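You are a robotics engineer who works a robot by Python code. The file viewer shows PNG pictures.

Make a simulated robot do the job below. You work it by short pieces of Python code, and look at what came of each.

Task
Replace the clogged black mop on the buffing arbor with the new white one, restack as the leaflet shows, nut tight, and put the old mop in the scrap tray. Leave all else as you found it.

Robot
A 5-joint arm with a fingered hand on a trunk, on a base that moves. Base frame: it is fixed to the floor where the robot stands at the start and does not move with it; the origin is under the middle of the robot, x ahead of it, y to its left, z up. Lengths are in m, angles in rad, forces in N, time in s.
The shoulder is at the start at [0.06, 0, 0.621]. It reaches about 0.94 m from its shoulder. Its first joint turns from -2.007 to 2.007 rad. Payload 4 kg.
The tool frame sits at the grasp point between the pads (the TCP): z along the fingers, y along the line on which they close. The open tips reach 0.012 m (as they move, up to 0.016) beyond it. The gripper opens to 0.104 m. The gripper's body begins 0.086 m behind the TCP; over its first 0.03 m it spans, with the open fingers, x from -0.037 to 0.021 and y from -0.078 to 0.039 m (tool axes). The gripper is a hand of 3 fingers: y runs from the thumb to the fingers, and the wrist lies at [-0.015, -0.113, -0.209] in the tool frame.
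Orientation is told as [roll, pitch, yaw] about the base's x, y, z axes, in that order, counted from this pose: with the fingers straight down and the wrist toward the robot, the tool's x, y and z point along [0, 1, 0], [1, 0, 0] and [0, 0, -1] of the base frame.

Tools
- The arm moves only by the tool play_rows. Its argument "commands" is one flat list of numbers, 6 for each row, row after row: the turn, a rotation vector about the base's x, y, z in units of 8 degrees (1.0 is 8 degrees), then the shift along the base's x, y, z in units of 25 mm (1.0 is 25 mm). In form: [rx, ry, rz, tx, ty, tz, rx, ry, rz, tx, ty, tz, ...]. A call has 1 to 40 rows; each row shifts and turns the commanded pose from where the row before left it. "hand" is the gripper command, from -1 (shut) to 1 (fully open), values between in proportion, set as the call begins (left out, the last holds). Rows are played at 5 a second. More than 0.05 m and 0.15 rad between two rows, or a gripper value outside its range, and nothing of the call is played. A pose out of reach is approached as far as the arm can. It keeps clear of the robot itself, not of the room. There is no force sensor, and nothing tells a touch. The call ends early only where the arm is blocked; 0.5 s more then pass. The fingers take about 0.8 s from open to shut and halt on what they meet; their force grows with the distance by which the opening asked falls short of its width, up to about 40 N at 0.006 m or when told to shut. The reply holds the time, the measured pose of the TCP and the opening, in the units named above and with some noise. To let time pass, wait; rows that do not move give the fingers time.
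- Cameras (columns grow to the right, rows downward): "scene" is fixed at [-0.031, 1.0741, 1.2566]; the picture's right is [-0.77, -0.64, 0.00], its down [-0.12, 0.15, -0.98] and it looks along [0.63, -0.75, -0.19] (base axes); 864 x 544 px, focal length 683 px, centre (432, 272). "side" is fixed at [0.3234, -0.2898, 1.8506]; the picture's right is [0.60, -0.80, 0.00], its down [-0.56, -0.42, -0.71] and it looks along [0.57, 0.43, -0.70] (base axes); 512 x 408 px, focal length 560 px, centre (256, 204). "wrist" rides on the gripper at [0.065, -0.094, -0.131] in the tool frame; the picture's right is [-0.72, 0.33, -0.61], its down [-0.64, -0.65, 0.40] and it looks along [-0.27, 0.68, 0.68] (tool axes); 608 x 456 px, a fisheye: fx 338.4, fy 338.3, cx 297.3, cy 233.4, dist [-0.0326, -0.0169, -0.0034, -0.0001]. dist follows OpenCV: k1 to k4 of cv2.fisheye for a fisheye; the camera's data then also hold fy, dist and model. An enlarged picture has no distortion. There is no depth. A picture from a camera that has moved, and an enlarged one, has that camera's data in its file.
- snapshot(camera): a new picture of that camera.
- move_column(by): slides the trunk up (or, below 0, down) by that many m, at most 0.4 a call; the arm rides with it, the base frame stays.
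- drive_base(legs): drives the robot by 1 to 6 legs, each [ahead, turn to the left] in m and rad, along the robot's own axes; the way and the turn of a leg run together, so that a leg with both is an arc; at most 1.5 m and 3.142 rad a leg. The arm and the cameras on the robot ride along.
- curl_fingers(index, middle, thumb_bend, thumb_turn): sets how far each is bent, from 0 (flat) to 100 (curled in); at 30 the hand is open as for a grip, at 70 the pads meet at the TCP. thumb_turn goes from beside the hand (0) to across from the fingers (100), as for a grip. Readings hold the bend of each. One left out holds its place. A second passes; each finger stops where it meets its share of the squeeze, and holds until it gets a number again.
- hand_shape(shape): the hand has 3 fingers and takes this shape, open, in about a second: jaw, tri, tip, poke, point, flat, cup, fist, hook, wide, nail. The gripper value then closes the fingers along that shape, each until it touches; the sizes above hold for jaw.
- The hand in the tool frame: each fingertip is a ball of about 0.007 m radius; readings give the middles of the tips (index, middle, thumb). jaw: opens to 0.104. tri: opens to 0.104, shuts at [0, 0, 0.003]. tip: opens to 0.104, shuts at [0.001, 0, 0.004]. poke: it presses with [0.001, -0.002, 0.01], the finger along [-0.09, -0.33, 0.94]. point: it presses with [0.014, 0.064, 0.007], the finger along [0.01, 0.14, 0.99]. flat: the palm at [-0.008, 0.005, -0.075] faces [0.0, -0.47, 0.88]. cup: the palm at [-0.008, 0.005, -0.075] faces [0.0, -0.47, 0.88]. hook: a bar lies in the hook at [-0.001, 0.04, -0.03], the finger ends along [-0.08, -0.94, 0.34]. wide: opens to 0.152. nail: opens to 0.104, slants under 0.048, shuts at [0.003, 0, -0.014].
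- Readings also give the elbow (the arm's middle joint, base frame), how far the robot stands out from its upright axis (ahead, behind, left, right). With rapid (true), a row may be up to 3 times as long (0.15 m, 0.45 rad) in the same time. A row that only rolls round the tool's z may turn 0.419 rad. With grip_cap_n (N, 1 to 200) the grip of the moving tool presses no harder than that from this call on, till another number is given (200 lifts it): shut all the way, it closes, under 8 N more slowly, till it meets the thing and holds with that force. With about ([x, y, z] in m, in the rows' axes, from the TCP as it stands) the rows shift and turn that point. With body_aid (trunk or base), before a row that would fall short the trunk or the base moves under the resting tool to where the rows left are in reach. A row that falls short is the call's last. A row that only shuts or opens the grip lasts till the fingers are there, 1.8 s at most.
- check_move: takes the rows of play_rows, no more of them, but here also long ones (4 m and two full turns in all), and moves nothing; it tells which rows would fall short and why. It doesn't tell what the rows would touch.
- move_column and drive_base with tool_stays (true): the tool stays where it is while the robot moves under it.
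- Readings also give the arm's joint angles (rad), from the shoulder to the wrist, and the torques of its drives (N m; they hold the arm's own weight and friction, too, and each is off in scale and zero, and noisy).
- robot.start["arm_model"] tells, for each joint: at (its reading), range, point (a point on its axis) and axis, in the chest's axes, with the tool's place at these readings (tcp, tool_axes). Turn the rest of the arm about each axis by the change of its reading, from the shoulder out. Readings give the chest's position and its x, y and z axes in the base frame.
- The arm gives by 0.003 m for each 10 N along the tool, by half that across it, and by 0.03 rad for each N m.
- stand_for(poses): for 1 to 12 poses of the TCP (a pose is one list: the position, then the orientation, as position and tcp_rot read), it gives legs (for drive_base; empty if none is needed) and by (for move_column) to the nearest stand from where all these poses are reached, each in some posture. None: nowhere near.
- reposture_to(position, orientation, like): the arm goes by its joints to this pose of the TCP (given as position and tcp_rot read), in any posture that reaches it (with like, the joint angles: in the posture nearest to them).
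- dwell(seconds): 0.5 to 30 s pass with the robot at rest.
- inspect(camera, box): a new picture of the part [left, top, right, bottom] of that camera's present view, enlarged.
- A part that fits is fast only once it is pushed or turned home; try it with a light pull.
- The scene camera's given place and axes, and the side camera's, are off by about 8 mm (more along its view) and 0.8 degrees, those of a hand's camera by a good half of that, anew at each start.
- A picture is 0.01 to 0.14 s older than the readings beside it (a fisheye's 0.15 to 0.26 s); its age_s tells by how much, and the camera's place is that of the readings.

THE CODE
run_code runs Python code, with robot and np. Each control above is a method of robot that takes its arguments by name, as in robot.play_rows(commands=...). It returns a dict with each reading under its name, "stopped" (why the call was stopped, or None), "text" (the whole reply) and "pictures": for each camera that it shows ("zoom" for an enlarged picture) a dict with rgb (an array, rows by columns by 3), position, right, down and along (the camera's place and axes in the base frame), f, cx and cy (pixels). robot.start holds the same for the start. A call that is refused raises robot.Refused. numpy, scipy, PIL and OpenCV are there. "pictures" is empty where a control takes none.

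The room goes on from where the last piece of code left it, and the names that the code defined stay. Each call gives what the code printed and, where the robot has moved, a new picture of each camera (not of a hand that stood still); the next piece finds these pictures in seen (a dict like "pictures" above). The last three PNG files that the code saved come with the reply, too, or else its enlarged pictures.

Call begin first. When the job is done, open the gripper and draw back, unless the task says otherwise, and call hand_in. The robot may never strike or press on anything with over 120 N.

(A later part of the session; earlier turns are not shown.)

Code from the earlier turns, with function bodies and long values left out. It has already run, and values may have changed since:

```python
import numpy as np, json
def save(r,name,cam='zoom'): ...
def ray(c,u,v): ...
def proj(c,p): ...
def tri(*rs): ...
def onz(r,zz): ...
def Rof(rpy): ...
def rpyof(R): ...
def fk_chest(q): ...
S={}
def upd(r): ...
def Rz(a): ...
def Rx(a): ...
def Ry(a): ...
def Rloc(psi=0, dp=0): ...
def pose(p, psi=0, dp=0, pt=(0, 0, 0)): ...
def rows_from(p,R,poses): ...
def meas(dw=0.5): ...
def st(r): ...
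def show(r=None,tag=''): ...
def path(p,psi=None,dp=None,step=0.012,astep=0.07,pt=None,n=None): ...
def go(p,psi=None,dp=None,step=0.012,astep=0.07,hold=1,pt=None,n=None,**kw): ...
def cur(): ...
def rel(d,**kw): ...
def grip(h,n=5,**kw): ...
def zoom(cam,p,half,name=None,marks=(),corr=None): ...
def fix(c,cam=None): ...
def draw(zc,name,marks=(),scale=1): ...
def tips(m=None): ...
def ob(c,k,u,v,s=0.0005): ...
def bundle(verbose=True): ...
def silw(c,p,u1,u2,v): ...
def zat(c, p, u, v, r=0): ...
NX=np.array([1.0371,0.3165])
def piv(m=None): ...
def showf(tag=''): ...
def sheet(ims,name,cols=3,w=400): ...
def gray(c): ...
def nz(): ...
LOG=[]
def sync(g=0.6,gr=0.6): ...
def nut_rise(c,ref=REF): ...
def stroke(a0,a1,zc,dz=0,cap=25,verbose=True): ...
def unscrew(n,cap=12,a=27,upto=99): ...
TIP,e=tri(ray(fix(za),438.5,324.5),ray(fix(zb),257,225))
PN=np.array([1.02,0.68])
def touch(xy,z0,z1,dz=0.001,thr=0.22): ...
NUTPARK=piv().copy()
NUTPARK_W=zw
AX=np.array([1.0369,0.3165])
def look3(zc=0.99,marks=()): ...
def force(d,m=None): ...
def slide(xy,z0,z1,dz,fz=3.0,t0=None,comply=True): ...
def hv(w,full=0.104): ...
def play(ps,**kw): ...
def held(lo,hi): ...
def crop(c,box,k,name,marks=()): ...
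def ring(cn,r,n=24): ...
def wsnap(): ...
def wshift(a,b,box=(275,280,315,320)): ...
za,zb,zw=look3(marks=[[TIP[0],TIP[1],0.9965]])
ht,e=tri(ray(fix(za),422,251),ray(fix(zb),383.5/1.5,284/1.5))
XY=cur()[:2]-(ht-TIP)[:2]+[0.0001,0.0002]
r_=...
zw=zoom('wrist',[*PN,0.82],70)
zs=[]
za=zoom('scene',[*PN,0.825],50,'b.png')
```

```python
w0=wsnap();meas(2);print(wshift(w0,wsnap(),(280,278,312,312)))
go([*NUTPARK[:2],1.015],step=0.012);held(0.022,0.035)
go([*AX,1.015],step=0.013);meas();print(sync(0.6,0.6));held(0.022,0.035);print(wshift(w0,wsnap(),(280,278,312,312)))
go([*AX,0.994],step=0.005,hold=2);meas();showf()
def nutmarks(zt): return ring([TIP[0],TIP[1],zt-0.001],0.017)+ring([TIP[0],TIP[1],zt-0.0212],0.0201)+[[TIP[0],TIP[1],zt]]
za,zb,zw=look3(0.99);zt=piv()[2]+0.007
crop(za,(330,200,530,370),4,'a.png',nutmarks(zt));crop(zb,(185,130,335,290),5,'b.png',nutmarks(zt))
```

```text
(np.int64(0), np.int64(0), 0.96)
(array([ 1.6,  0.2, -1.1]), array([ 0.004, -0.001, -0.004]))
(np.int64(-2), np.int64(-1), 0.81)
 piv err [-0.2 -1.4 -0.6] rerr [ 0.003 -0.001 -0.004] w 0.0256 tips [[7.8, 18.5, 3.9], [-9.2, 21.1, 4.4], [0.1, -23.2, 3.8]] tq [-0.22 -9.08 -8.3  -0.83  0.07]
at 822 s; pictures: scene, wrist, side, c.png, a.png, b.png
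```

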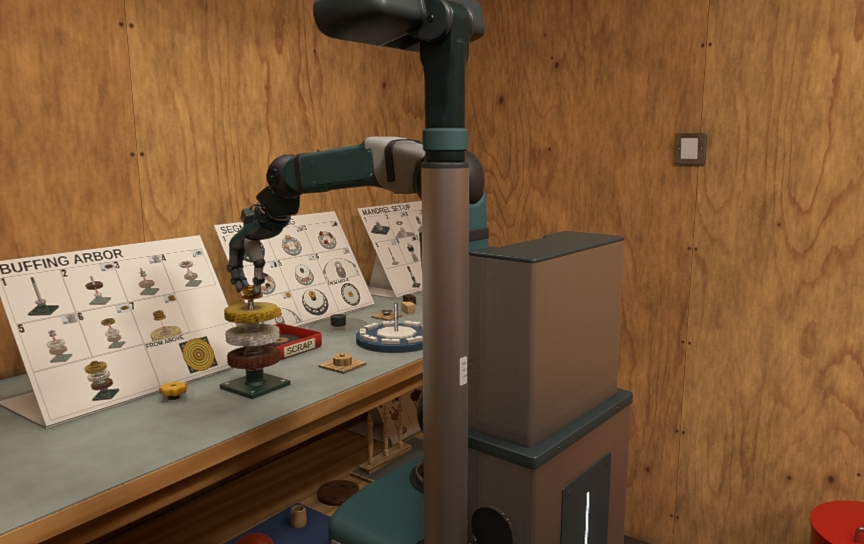

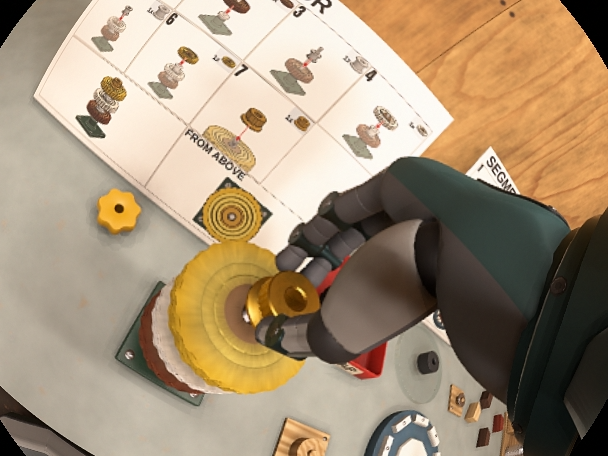

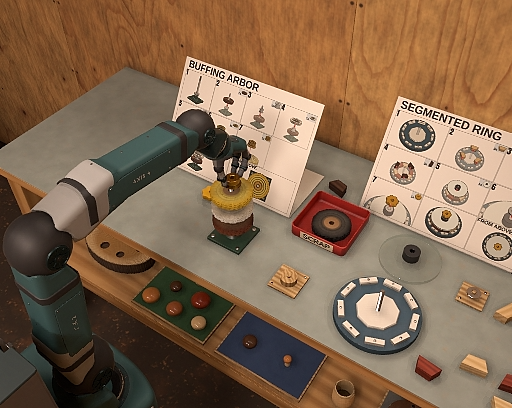

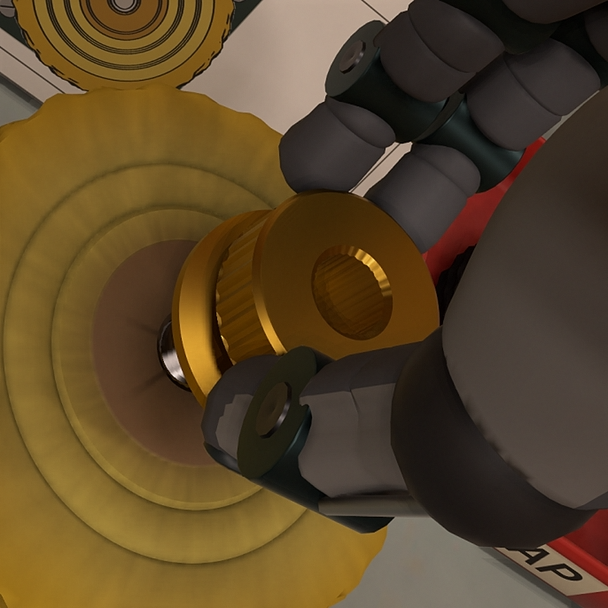

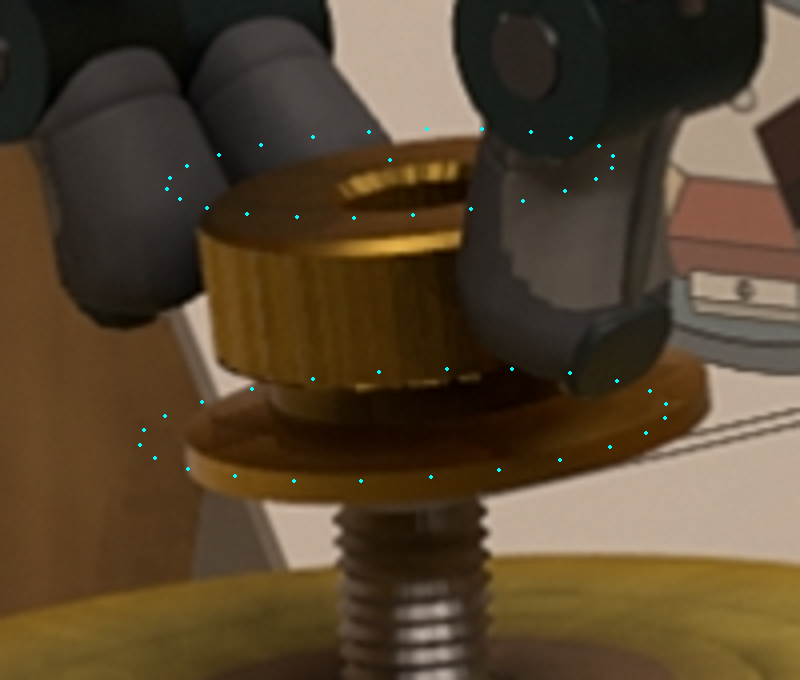

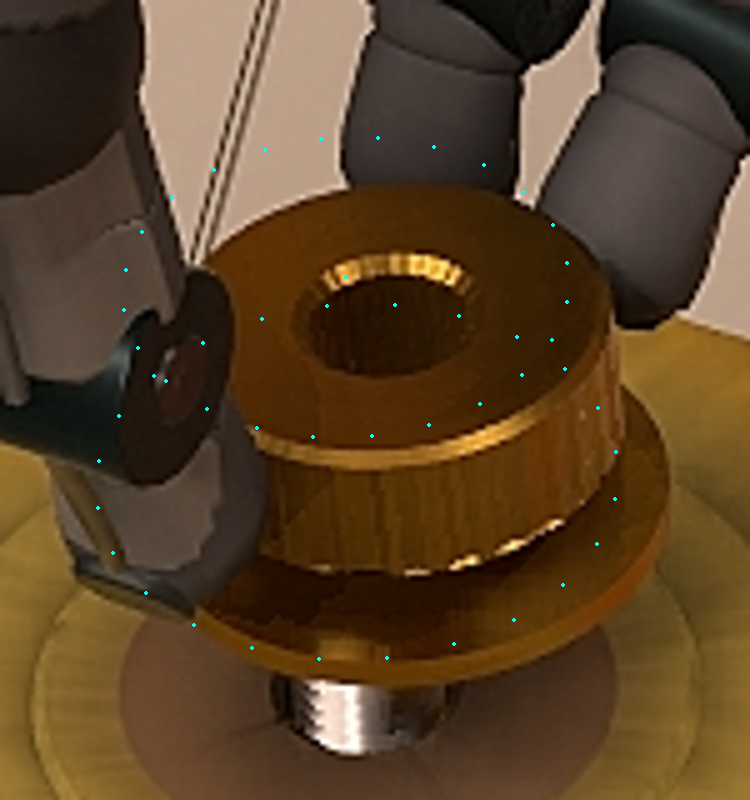

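```python
XY=cur()[:2]+[-0.00085,0.0039]
go([*XY,0.993],psi=np.radians(-4.4),n=3,hold=2);showf()
za,zb,zw=look3(0.99);zt=0.9977
crop(za,(330,200,530,370),4,'a.png',nutmarks(zt));crop(zb,(185,130,335,290),5,'b.png',nutmarks(zt))
```

```text
piv err [-0.1 -0.8  2.3] rerr [-0.003  0.004  0.003] w 0.0278 tips [[9.9, 19.2, 2.8], [-8.6, 22.1, 4.6], [-0.7, -21.7, 2.6]] tq [-0.02 -8.7  -8.34 -0.84  0.04]
at 823 s; pictures: scene, wrist, side, c.png, a.png, b.png
```

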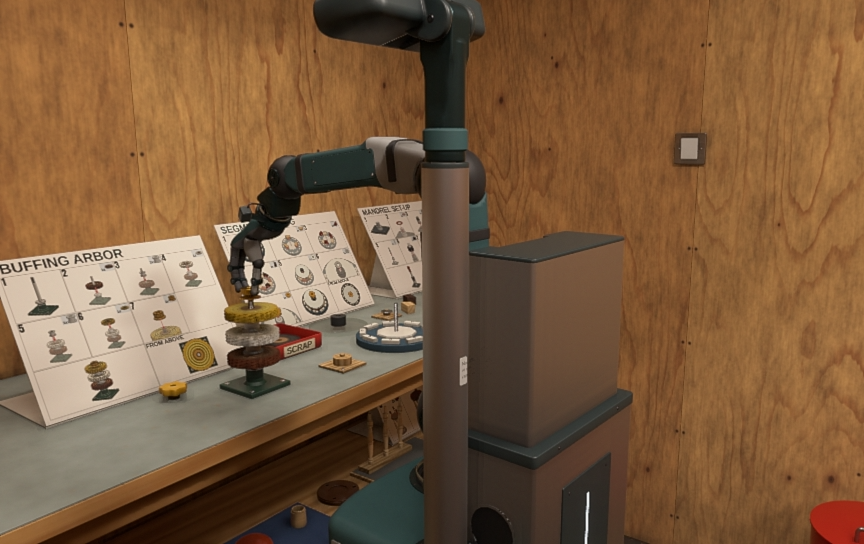

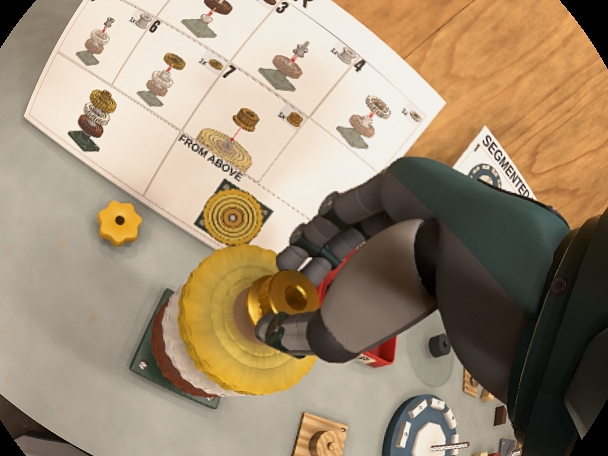

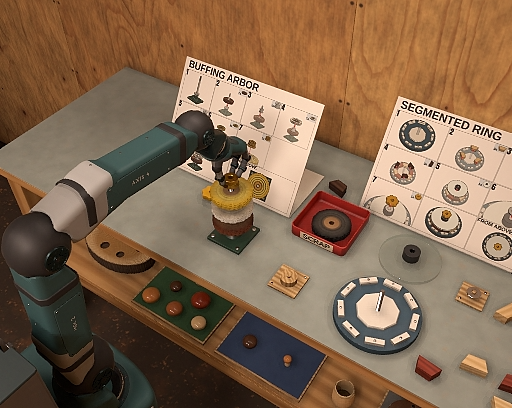

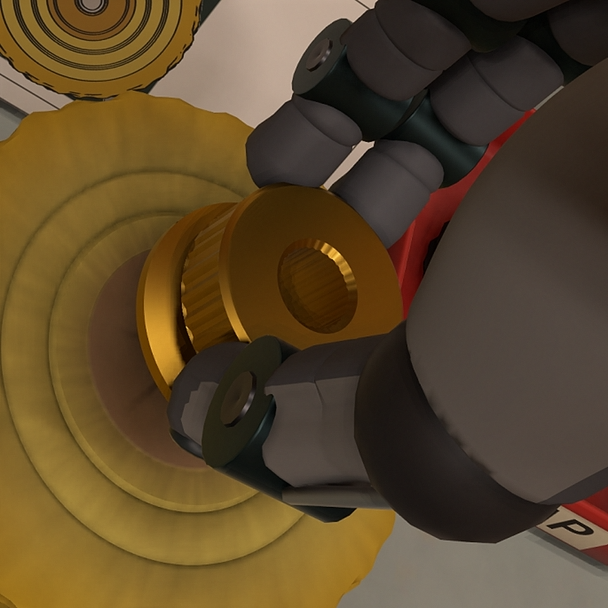

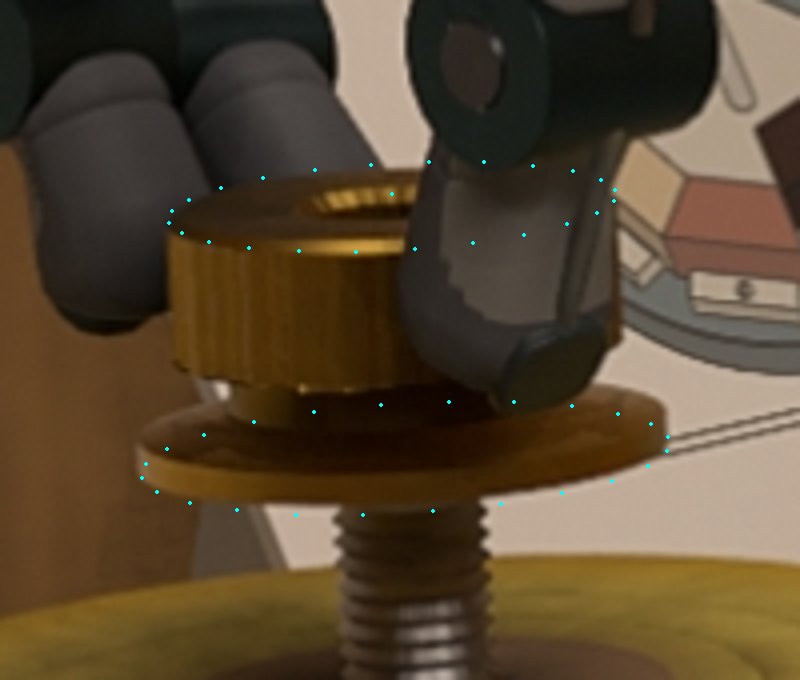

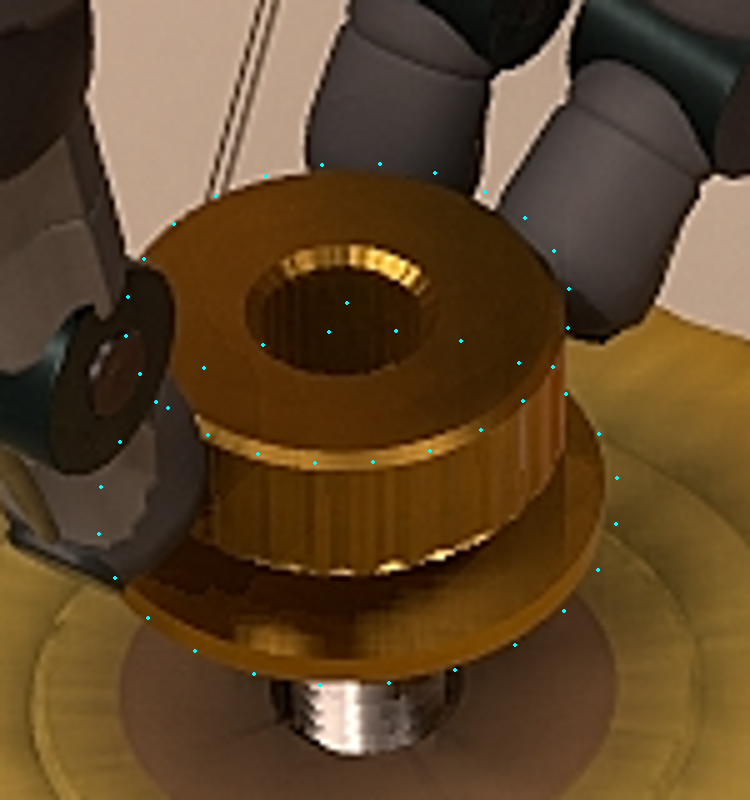

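```python
XY=cur()[:2]+[0.0005,-0.0006]
r_=slide(XY,0.992,0.976,0.001,fz=1.8)
za,zb,zw=look3(0.99);zt=0.9849
crop(za,(330,230,530,400),4,'a.png',nutmarks(zt));crop(zb,(185,150,335,310),5,'b.png',nutmarks(zt))
```

```text
z 0.991 [ 0.2 -1.3  1.2] F [-0.1 -0.1  0.2] [1.0365 0.3198]
z 0.99 [0.4 0.4 2. ] F [-0.2 -0.3  0.4] [1.0365 0.3198]
z 0.989 [0.4 0.3 0.4] F [ 0.3 -0.1 -0.1] [1.0365 0.3198]
z 0.988 [0.4 0.4 0.9] F [-0.  -0.   0.1] [1.0365 0.3198]
z 0.987 [-0.4 -0.5  0.2] F [ 0.2 -0.2 -0.1] [1.0365 0.3198]
z 0.986 [0.2 0.2 0.7] F [-0.1 -0.1  0.3] [1.0365 0.3198]
z 0.985 [0.3 0.3 1.2] F [-0.  -0.1  0.1] [1.0365 0.3198]
z 0.984 [-0.1 -0.   0.9] F [-0.  -0.1 -0.2] [1.0365 0.3198]
z 0.983 [0.5 0.3 1.2] F [-0.1 -0.1  0.2] [1.0365 0.3198]
z 0.982 [ 1.2 -2.   1.2] F [-0.1  0.6  0.3] [1.0365 0.3198]
z 0.981 [ 0.8 -2.2  2. ] F [1.3 1.6 1.1] [1.0365 0.3198]
z 0.98 [ 0.1 -1.9  2.7] F [0.7 0.4 3.5] [1.0368 0.3201]
contact
at 835 s; pictures: scene, wrist, side, c.png, a.png, b.png
```

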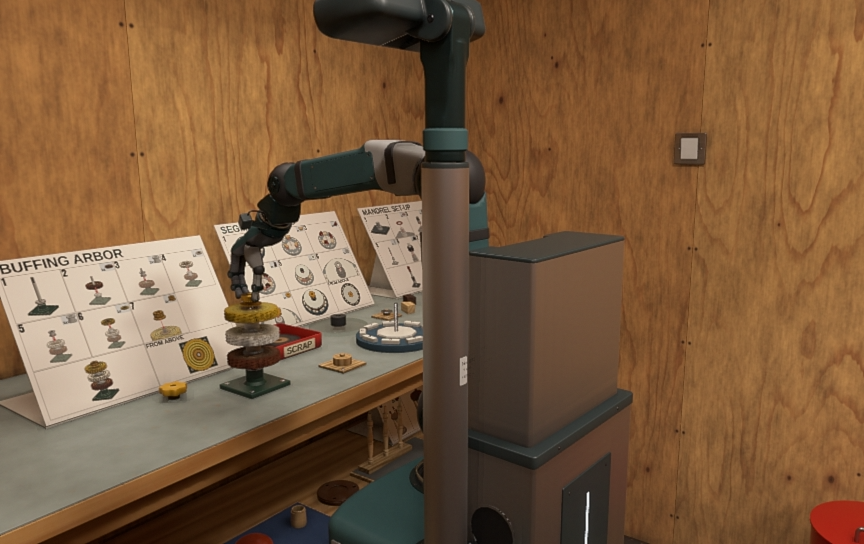

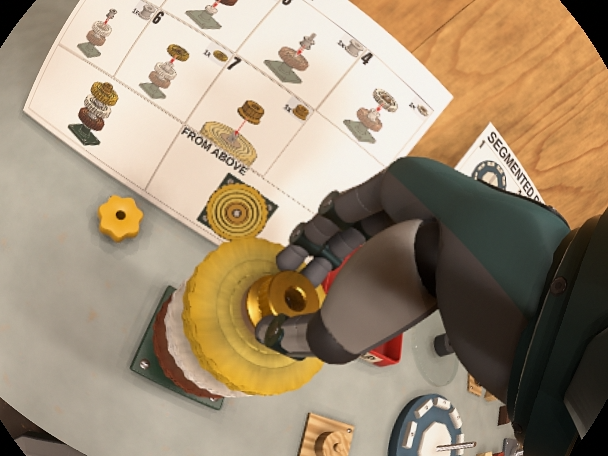

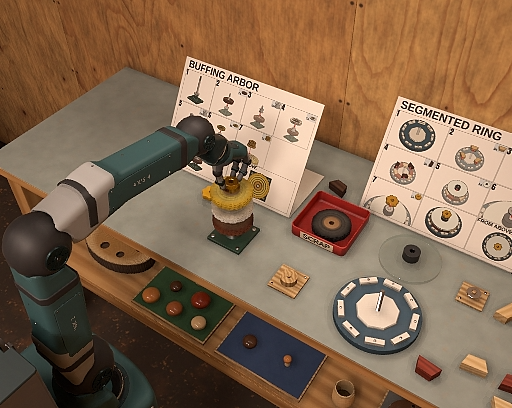

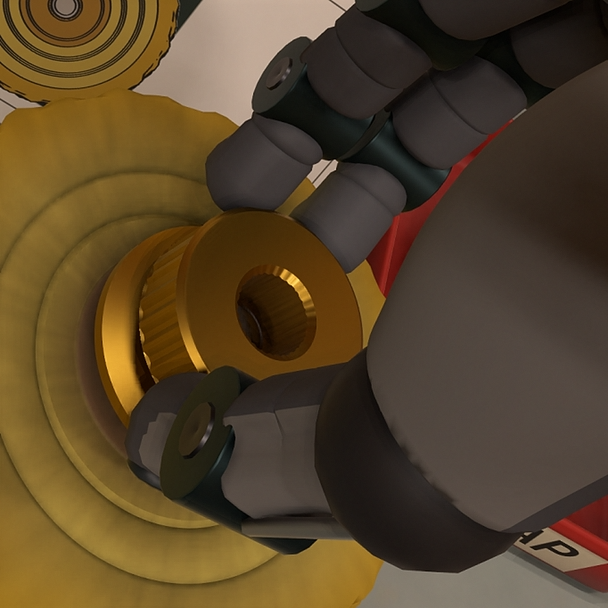

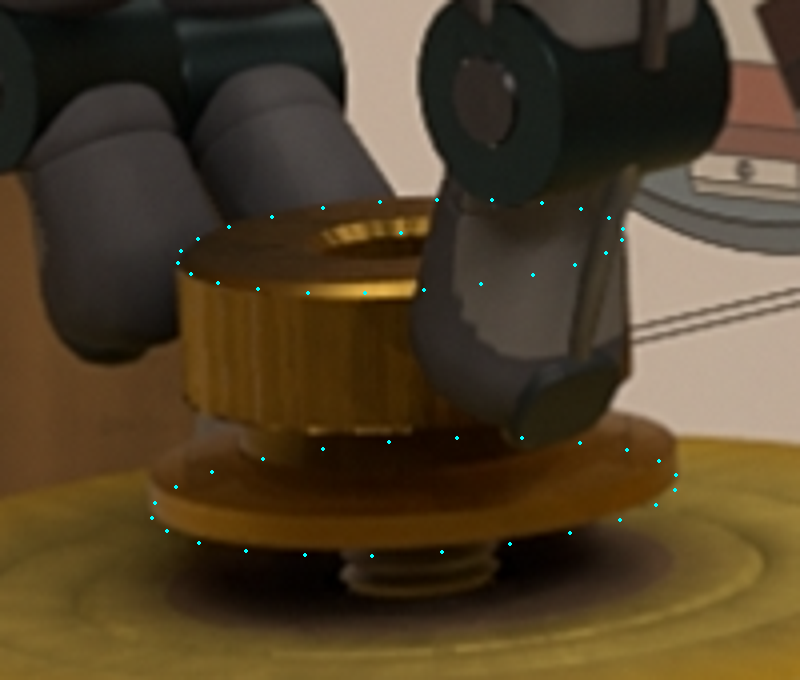

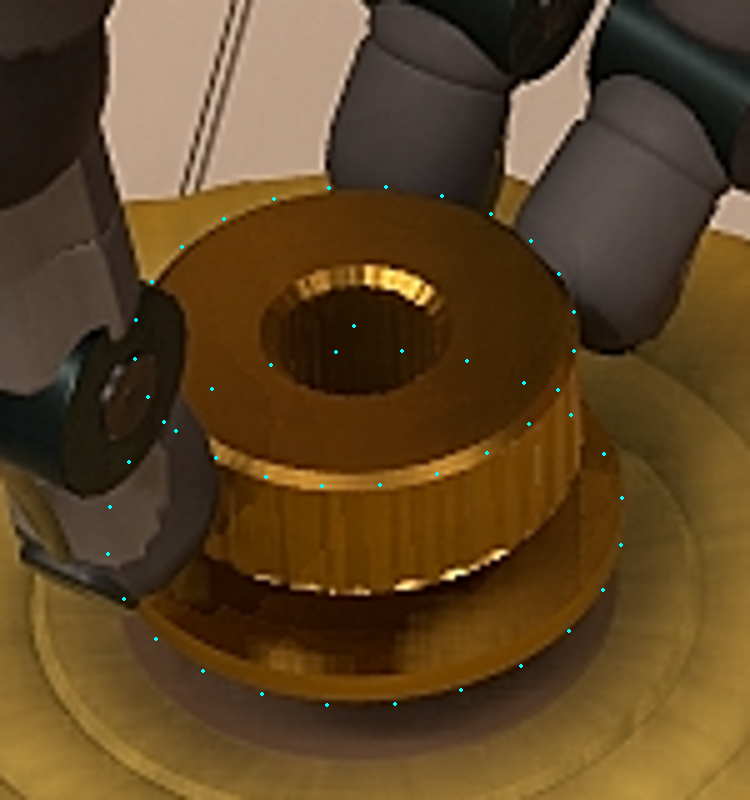

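```python
XY=S['xy'].copy()
go([*XY,0.9797],psi=np.radians(-14),astep=0.04,hold=2);showf('first');a1=zoom('scene',[*NX,0.975],45)
grip(-0.05,n=4);meas();print(sync(0.7,0.7))
go([*NX,0.980],psi=np.radians(14),astep=0.12,hold=2);print(sync(0.4,0.4));print('rest',nz());a2=S['c']
go([*NX,0.9797],hold=1)
grip(hv(0.026),n=6,grip_cap_n=6);showf('grip')
go([*NX,0.9785],hold=1);showf('press')
go([*NX,0.9783],psi=np.radians(-14),astep=0.05,hold=2);showf('turned');a3=zoom('scene',[*NX,0.975],45)
grip(-0.05,n=4);go([*NX,0.980],psi=np.radians(14),astep=0.12,hold=2);print('rest',nz());a4=S['c']
sheet([c['rgb'][150:400,280:600] for c in (a1,a2,a3,a4)],'a.png',cols=2,w=600)
```

```text
first piv err [ 0.5 -1.4  2.1] rerr [-0.002  0.006  0.005] w 0.0273 tips [[8.7, 20.7, 3.6], [-9.4, 21.7, 4.1], [-1.5, -22.0, 2.8]] tq [-0.27 -7.31 -6.11 -0.22  0.03]
(array([-0. , -0.3,  0.1]), array([-0.002,  0.006,  0.005]))
(array([ 0.6, -0.4, -0.2]), array([-0.   , -0.002, -0.002]))
rest (6.81, -2.12, 0.9)
grip piv err [-0.9 -0.6 -0.3] rerr [0.004 0.    0.   ] w 0.03 tips [[9.1, 20.8, 2.6], [-9.2, 22.3, 3.2], [-0.3, -23.3, 3.0]] tq [-0.59 -8.27 -8.56 -1.5   0.13]
press piv err [-0.7 -0.8  0.8] rerr [-0.    -0.    -0.002] w 0.0301 tips [[9.1, 20.8, 2.6], [-9.2, 22.3, 3.2], [-0.3, -23.3, 3.0]] tq [-0.36 -8.   -8.69 -1.55  0.08]
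turned piv err [ 0.1 -1.   0.6] rerr [-0.001  0.     0.002] w 0.0301 tips [[9.0, 19.9, 3.0], [-8.6, 21.0, 3.2], [-0.3, -23.3, 3.0]] tq [ 0.2  -7.68 -8.69 -1.65  0.17]
rest (6.78, -1.23, 0.92)
at 852 s; pictures: scene, wrist, side, a.png
```

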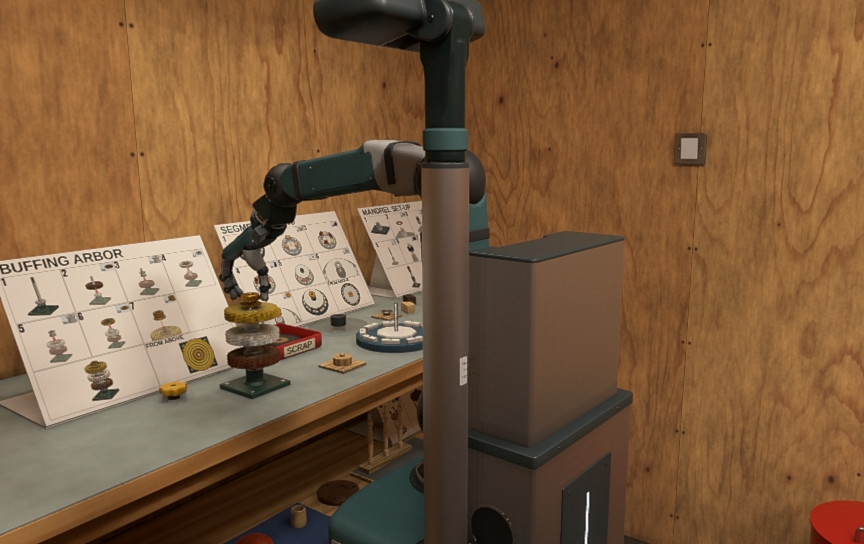

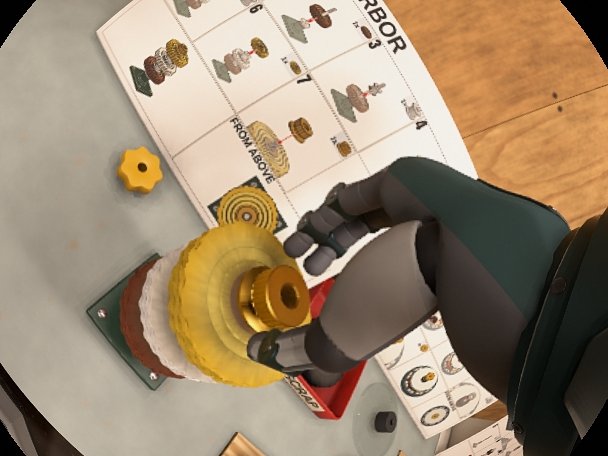

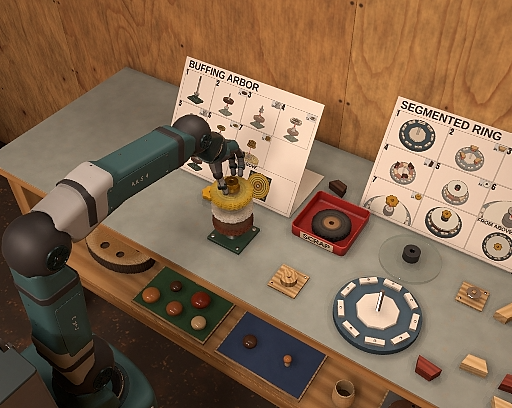

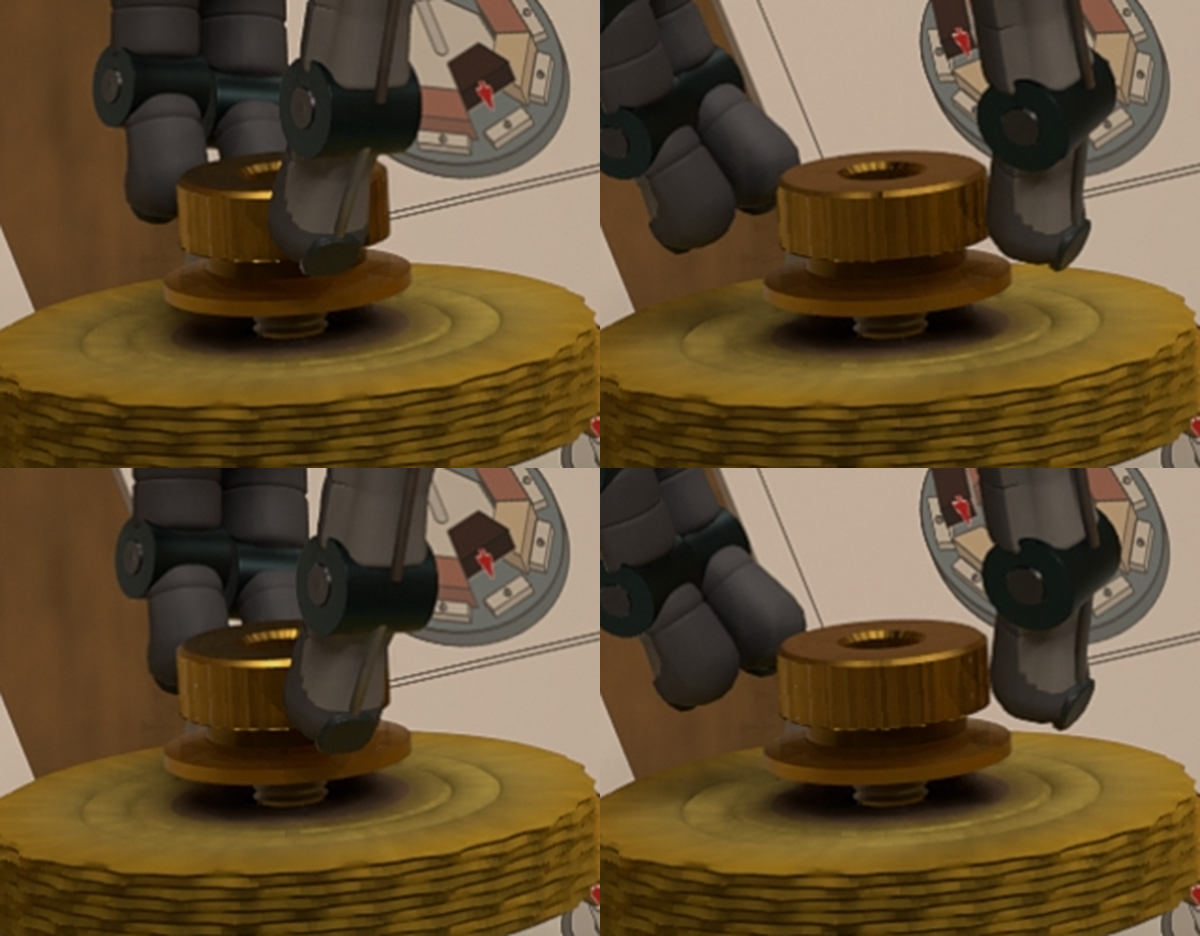

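```python
NS=NX+[-0.0007,0.0]
def screw(n,cap=10,a=27,h=None,stop=-9,verbose=False):
    if h is None:
        sync(0.3,0.3);go([*NS,cur()[2]],psi=np.radians(a),astep=0.135,hold=2);h=nz()[0];print('start',h)
    for k in range(n):
        zc=0.9722+h/1000
        sync(0.3,0.3);go([*NS,zc],hold=1)
        grip(-1,n=4,grip_cap_n=cap);w0=S['r']['grip_width']
        go([*NS,zc-0.0003],psi=np.radians(-a),astep=0.11,hold=1);m=st(S['r']);S['end']=m
        grip(-0.05,n=3);t1=st(S['r'])['tq'];sync(0.3,0.3)
        go([*NS,zc],psi=np.radians(a),astep=0.135,hold=2)
        h2,du,sc=nz();LOG.append((h2,du,sc));print(k,h2,round(h2-h,2),du,sc,w0,np.round(force(m['tq']-t1,m),1),'j7',round(m['tq'][6]-t1[6],2),'tipx',m['ft'][:,0]*1000)
        if sc<0.8 or abs(du)>2.5 or h2-h>0.3 or h2<stop: print('halt');return h2
        h=h2
    return h
h=screw(5,cap=8,a=22)
draw(S['c'],'a.png')
```

```text
start 6.76
0 6.62 -0.14 -0.47 0.93 0.027 [ 0.8 -0.9  0.7] j7 0.0 tipx [ 7.4 -7.7  0.3]
1 6.39 -0.23 -0.89 0.95 0.0277 [ 1.3 -0.3 -0.4] j7 0.07 tipx [ 8.8 -8.5  0.1]
2 6.18 -0.21 -0.58 0.95 0.0281 [ 0.1  0.9 -0.1] j7 0.08 tipx [ 9.  -8.   0.4]
3 6.0 -0.18 -0.31 0.94 0.0269 [ 3.5  0.1 -0.2] j7 0.05 tipx [ 8.9 -7.4  1.2]
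4 5.76 -0.24 -0.65 0.95 0.0278 [ 2.9  1.  -0.4] j7 0.0 tipx [ 8.7 -8.1  0.7]
at 895 s; pictures: scene, wrist, side, a.png
```

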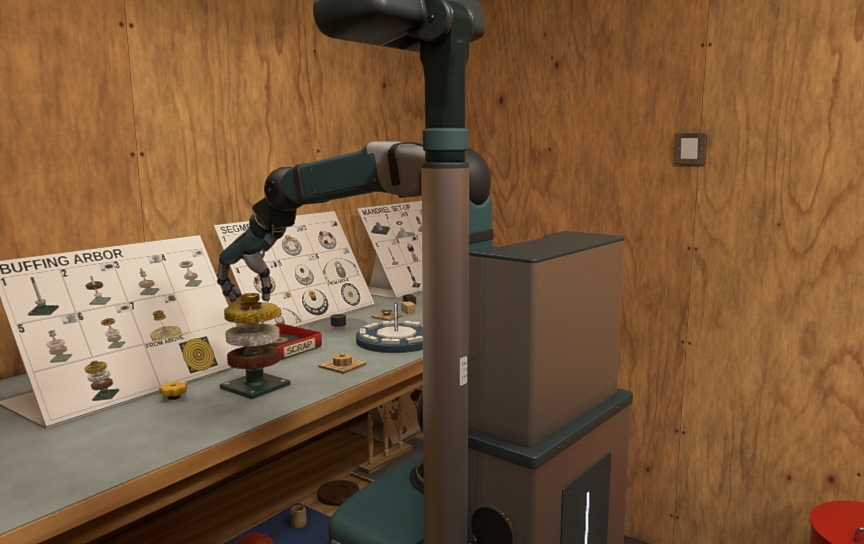

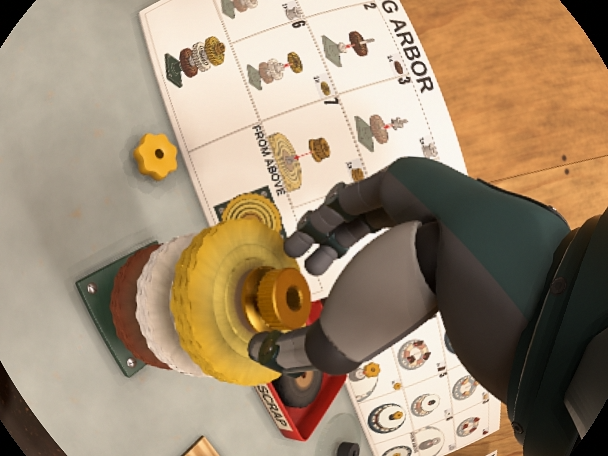

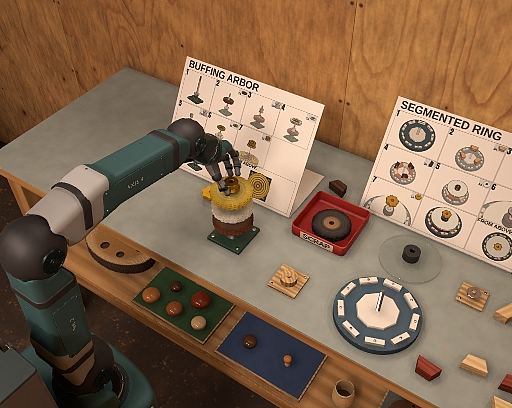

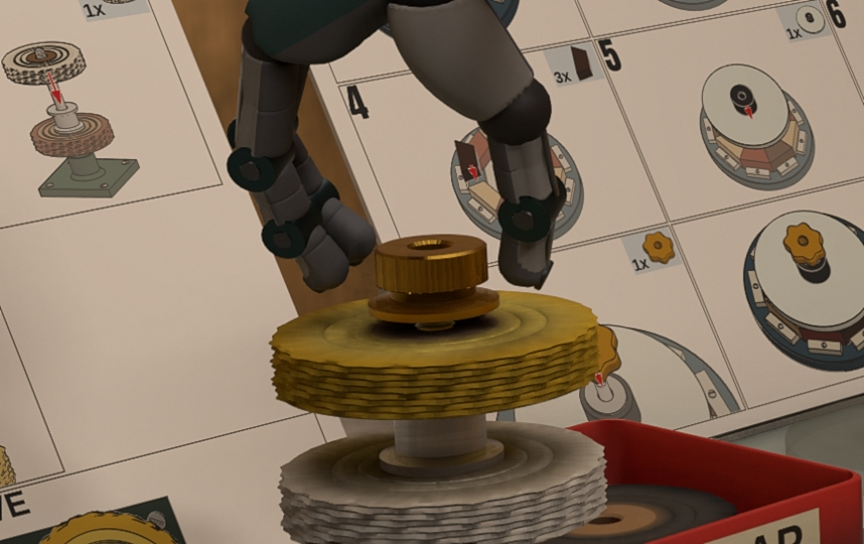

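```python
NS=NX+[-0.0004,0.0002]
h=screw(19,cap=10,a=27,stop=0.9)
draw(S['c'],'a.png')
```

```text
start 5.76
0 5.51 -0.25 -0.52 0.96 0.0285 [ 3.  -1.   1.7] j7 0.02 tipx [ 9.2 -8.3 -1. ]
1 5.2 -0.31 -0.89 0.96 0.0263 [ 2.3 -0.3  1.6] j7 0.04 tipx [ 9.3 -8.1  0.1]
2 4.99 -0.21 -0.29 0.94 0.0269 [ 2.   0.8 -1.3] j7 0.06 tipx [ 8.6 -8.6  1.5]
3 4.74 -0.25 -0.48 0.95 0.0274 [ 2.5  1.3 -0.4] j7 0.06 tipx [ 9.2 -9.1  1.1]
4 4.49 -0.25 0.13 0.96 0.0282 [ 0.7  2.1 -0.1] j7 0.07 tipx [ 9.5 -8.4  1. ]
5 4.18 -0.31 -0.79 0.96 0.0276 [ 3.7  0.2 -0.1] j7 -0.01 tipx [ 9.1 -9.   0.1]
6 3.87 -0.31 -1.14 0.96 0.0304 [ 1.9  1.8 -0.1] j7 -0.04 tipx [ 8.9 -8.9 -0.6]
7 3.61 -0.26 -1.05 0.95 0.0268 [ 3.6 -0.6  0.3] j7 0.02 tipx [ 8.9 -9.2  0.1]
8 3.43 -0.18 0.01 0.95 0.0255 [2.8 0.7 0.2] j7 0.08 tipx [ 8.1 -9.5  2.6]
9 3.21 -0.22 0.05 0.96 0.0277 [2.3 2.2 0. ] j7 -0.05 tipx [10.6 -8.3  0.5]
10 2.88 -0.33 -0.36 0.97 0.0279 [2.2 3.  1.8] j7 -0.01 tipx [ 8.5 -8.4 -0.2]
11 2.58 -0.3 -0.88 0.97 0.0267 [4.1 0.8 0.1] j7 0.05 tipx [ 9.1 -9.4 -1. ]
12 2.32 -0.26 -0.77 0.96 0.0267 [ 2.3 -1.   2.9] j7 0.05 tipx [ 9.2 -8.   1.1]
13 2.16 -0.16 -0.02 0.96 0.0272 [ 2.3 -1.4  2.1] j7 0.01 tipx [ 9.  -9.3 -0.8]
14 1.86 -0.3 -0.6 0.96 0.0256 [4.6 0.7 2.4] j7 -0.05 tipx [ 9.  -8.3  0.9]
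15 1.59 -0.27 -0.42 0.98 0.0275 [0.4 1.2 0.3] j7 0.04 tipx [ 8.9 -8.9 -1.6]
16 1.34 -0.25 -0.33 0.97 0.0271 [3.6 1.2 0.2] j7 0.01 tipx [ 8.9 -8.9 -0.5]
17 1.05 -0.29 -0.49 0.96 0.0268 [2.4 0.6 0.8] j7 0.01 tipx [ 9.1 -8.7  0.4]
18 0.84 -0.21 -0.12 0.96 0.0253 [4.8 0.9 1.9] j7 -0.02 tipx [ 7.7 -9.9  0.2]
halt
at 1077 s; pictures: scene, wrist, side, a.png
```

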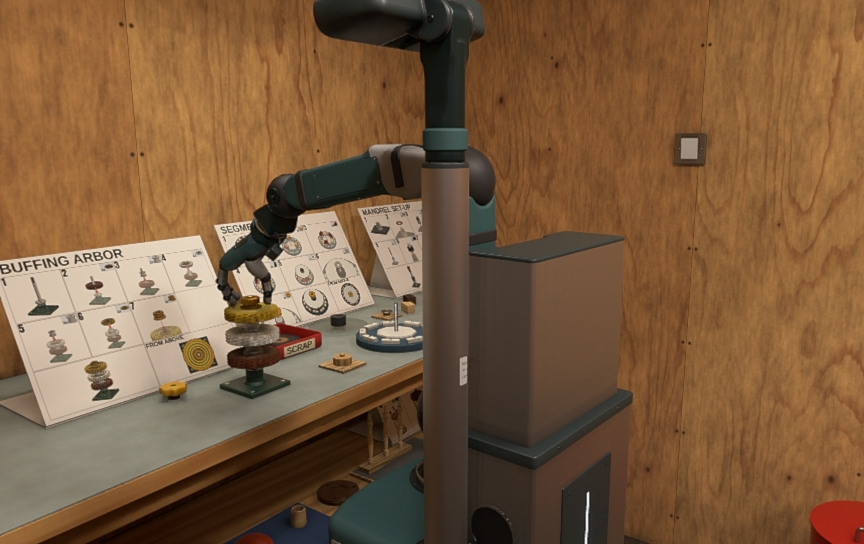

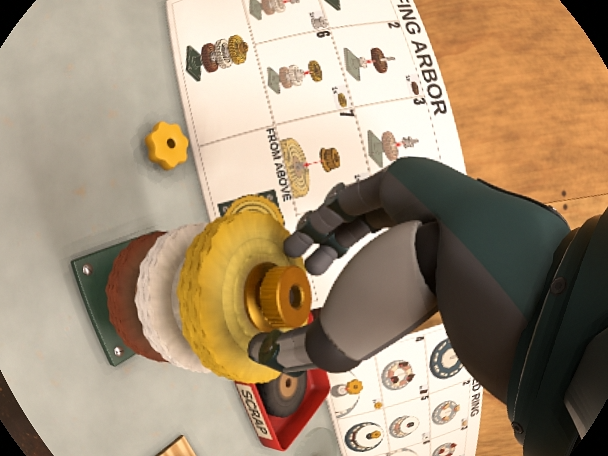

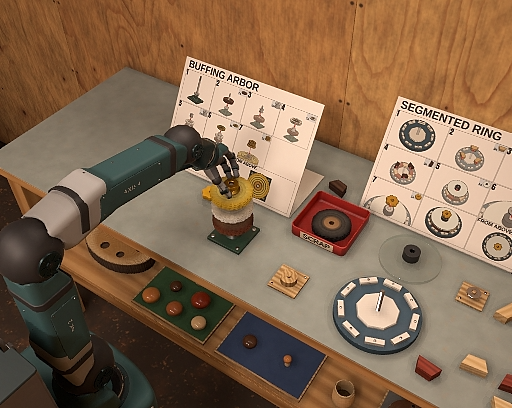

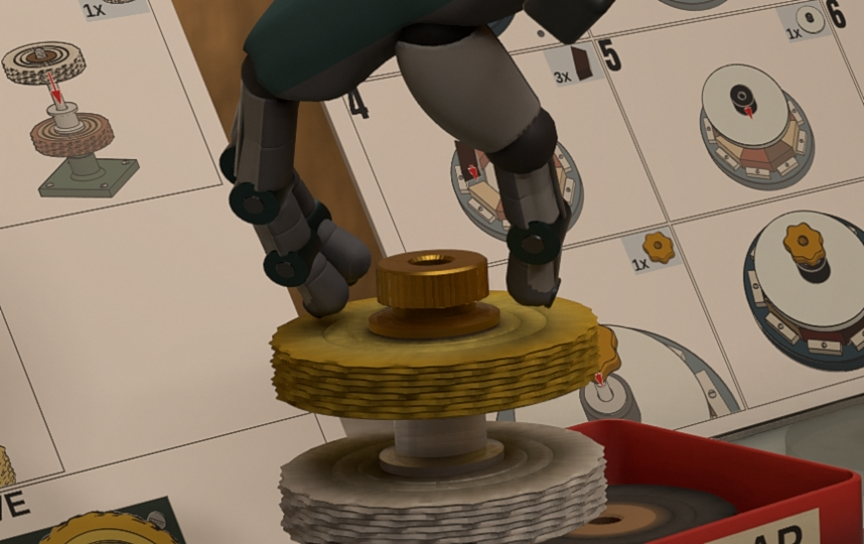

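```python
NS=NX+[0.0,0.0004];cs=[S['c']]
for k in range(6):
    h=screw(1,cap=20,a=24,h=h if k else None);cs.append(S['c'])
sheet([c['rgb'][235:345,350:520] for c in cs[1:]],'a.png',cols=3,w=510)
```

```text
start 0.84
0 0.59 -0.25 -0.39 0.96 0.0252 [0.3 2.4 0.1] j7 0.04 tipx [10.2 -9.1  0.1]
0 0.33 -0.26 -0.46 0.97 0.025 [ 2.7  3.6 -1.1] j7 0.02 tipx [ 8.2 -8.7  0.6]
0 0.03 -0.3 -1.38 0.94 0.0253 [3.2 0.3 0.7] j7 0.05 tipx [ 8.7 -9.7 -0.3]
0 -0.01 -0.04 -0.35 0.96 0.026 [3.1 0.5 0.5] j7 0.1 tipx [ 8.4 -8.1  0.1]
0 -0.03 -0.02 -0.1 0.96 0.0255 [ 6.1 12.   0.8] j7 -0.1 tipx [ 9.1 -9.1  3.9]
0 -0.05 -0.02 -0.09 0.95 0.0272 [ 9.2 13.   2.3] j7 -0.35 tipx [ 8.  -7.3  1.9]
at 1132 s; pictures: scene, wrist, side, a.png
```

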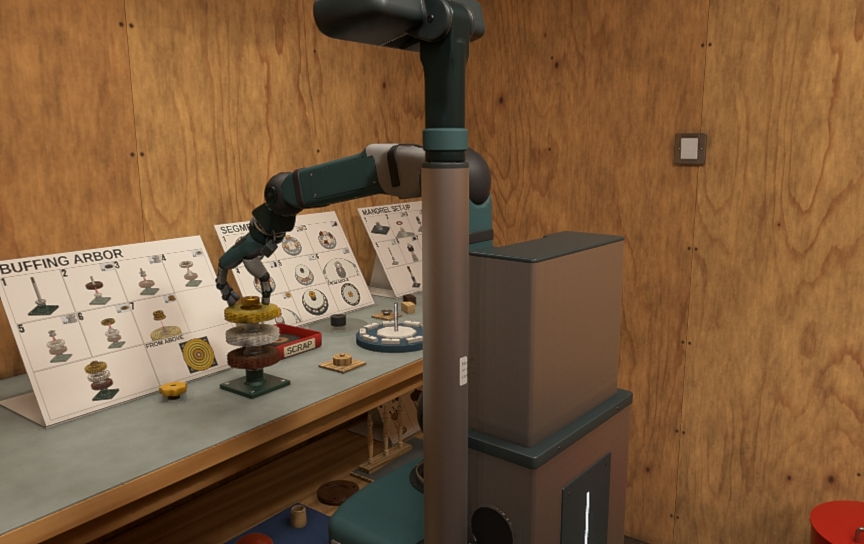

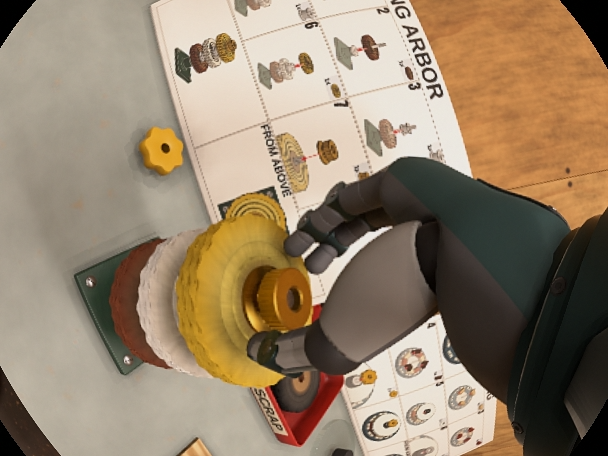

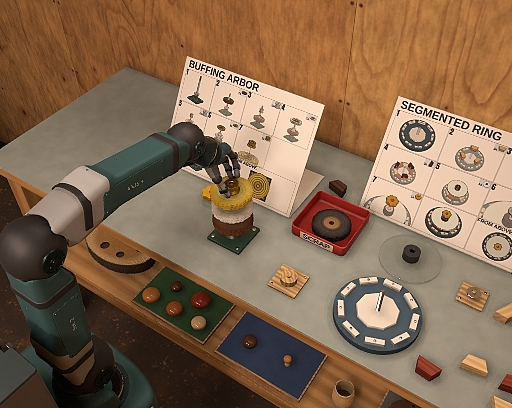

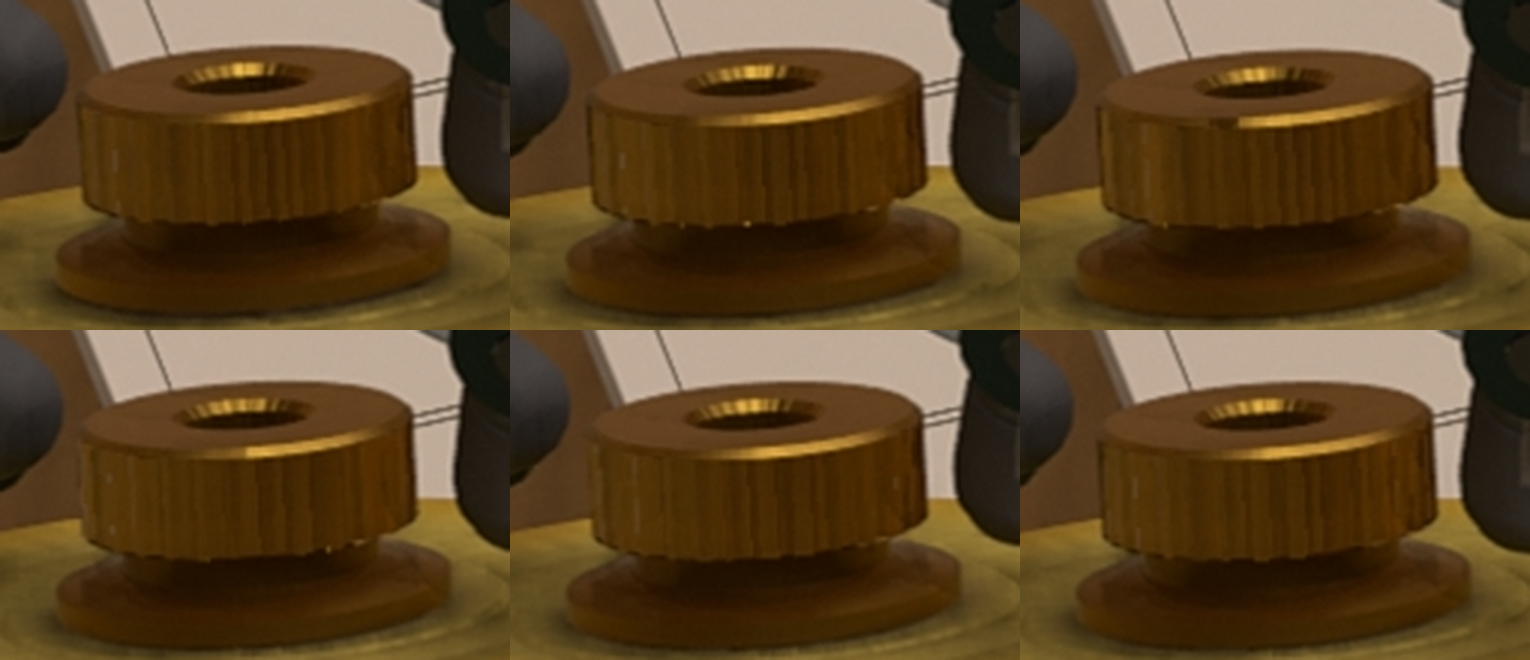

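```python
from scipy.ndimage import map_coordinates,gaussian_filter1d
def knurl(c):
    cf=fix(c);g=gray(c);a0=np.arctan2(cf['position'][1]-TIP[1],cf['position'][0]-TIP[0])
    th=np.radians(np.arange(-55,55,0.5));prof=0
    for zz in np.arange(0.9675,0.9745,0.0005):
        uv=np.array([proj(cf,[TIP[0]+0.0168*np.cos(a0+t),TIP[1]+0.0168*np.sin(a0+t),zz]) for t in th])
        prof=prof+map_coordinates(g,[uv[:,1],uv[:,0]],order=1)
    prof=prof/gaussian_filter1d(prof,16)-1
    return th,prof*np.hanning(len(th))
th,pr=knurl(cs[-1]);amp={n:abs((pr*np.exp(-1j*n*th)).sum()) for n in range(20,70)};NK=max(amp,key=amp.get);print(NK,sorted(amp,key=amp.get)[-6:])
def kph(c):
    th,pr=knurl(c);zc=(pr*np.exp(-1j*NK*th)).sum();return round(float(-np.degrees(np.angle(zc))/NK),2),round(float(abs(zc)),2)
print([kph(c) for c in cs[-4:]])
def tighten(cap,a):
    zc=0.9722
    sync(0.3,0.3);go([*NS,zc],psi=np.radians(a),astep=0.135,hold=2);sync(0.3,0.3)
    grip(-1,n=6,grip_cap_n=cap);t0=st(S['r'])['tq']
    out=[]
    for b in np.linspace(a,-a,4)[1:]:
        go([*NS,zc],psi=np.radians(b),astep=0.05,hold=1);m=st(S['r']);out.append((np.round(force(m['tq']-t0,m),1).tolist(),round(float(m['tq'][6]-t0[6]),2)))
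    tx=m['ft'][:,0]*1000
    grip(-0.05,n=4);sync(0.3,0.3);go([*NS,zc],psi=np.radians(24),astep=0.135,hold=2)
    print(cap,nz(),kph(S['c']),out,tx);cs.append(S['c'])
for cap in (30,40,40): tighten(cap,12)
sheet([c['rgb'][235:345,350:520] for c in cs[-4:]],'a.png',cols=2,w=510)
```

```text
39 [24, 26, 25, 38, 40, 39]
[(4.2, 0.62), (-0.2, 2.34), (3.57, 2.46), (-1.98, 2.53)]
STOPPED/SHORT 0.007141031517119283 time: 1138.9
position: [1.0426, 0.3205, 0.9742]
tcp_rot: [0.161, -0.005, -0.226]
grip_width: 0.0123
shape: tri
bend: [70.0, 65.0, 69.0, 95.0]
fingertips: [[0.0077, 0.009, 0.0029], [-0.0087, 0.0154, 0.0029], [0.0149, 0.0038, -0.0049]]
joint angles: [0.014, -0.089, 0.0, 1.855, 0.0, 0.707, 0.265]
joint torques: [9.43, -11.16, -0.23, -3.48, 0.0, 3.12, -0.68]
elbow: [0.5632, 0.302, 1.2112]
joints allow a turn about the tool's z of: [0.0, 0.0]
trunk travel left (down, up): [-0.383, 0.607]
robot x, y, heading: [0.4987, 0.302, -0.006]
stands out: [0.599, 0.286, 0.326, 0.326]
chest position: [0.4987, 0.3058, 0.8702]
chest axes: [[1.0, -0.0027, -0.0021], [0.0027, 1.0, -0.0024], [0.0022, 0.0024, 1.0]]
Traceback (most recent call last):
  File "code69", line 25, in <module>
    for cap in (30,40,40): tighten(cap,12)
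                           ~~~~~~~^^^^^^^^
  File "code69", line 21, in tighten
    go([*NS,zc],psi=np.radians(b),astep=0.05,hold=1);m=st(S['r']);out.append((np.round(force(m['tq']-t0,m),1).tolist(),round(float(m['tq'][6]-t0[6]),2)))
    ~~^^^^^^^^^^^^^^^^^^^^^^^^^^^^^^^^^^^^^^^^^^^^^^
  File "code9", line 14, in go
    r=play(ps+[ps[-1]]*hold,**kw);S['psi'],S['dp']=psi,dp
  File "code47", line 10, in play
    print('STOPPED/SHORT',err,r['text']);sync(1,1);raise RuntimeError('stopped')
                                                   ^^^^^^^^^^^^^^^^^^^^^^^^^^^^^
RuntimeError: stopped
at 1139 s; pictures: scene, wrist, side
```

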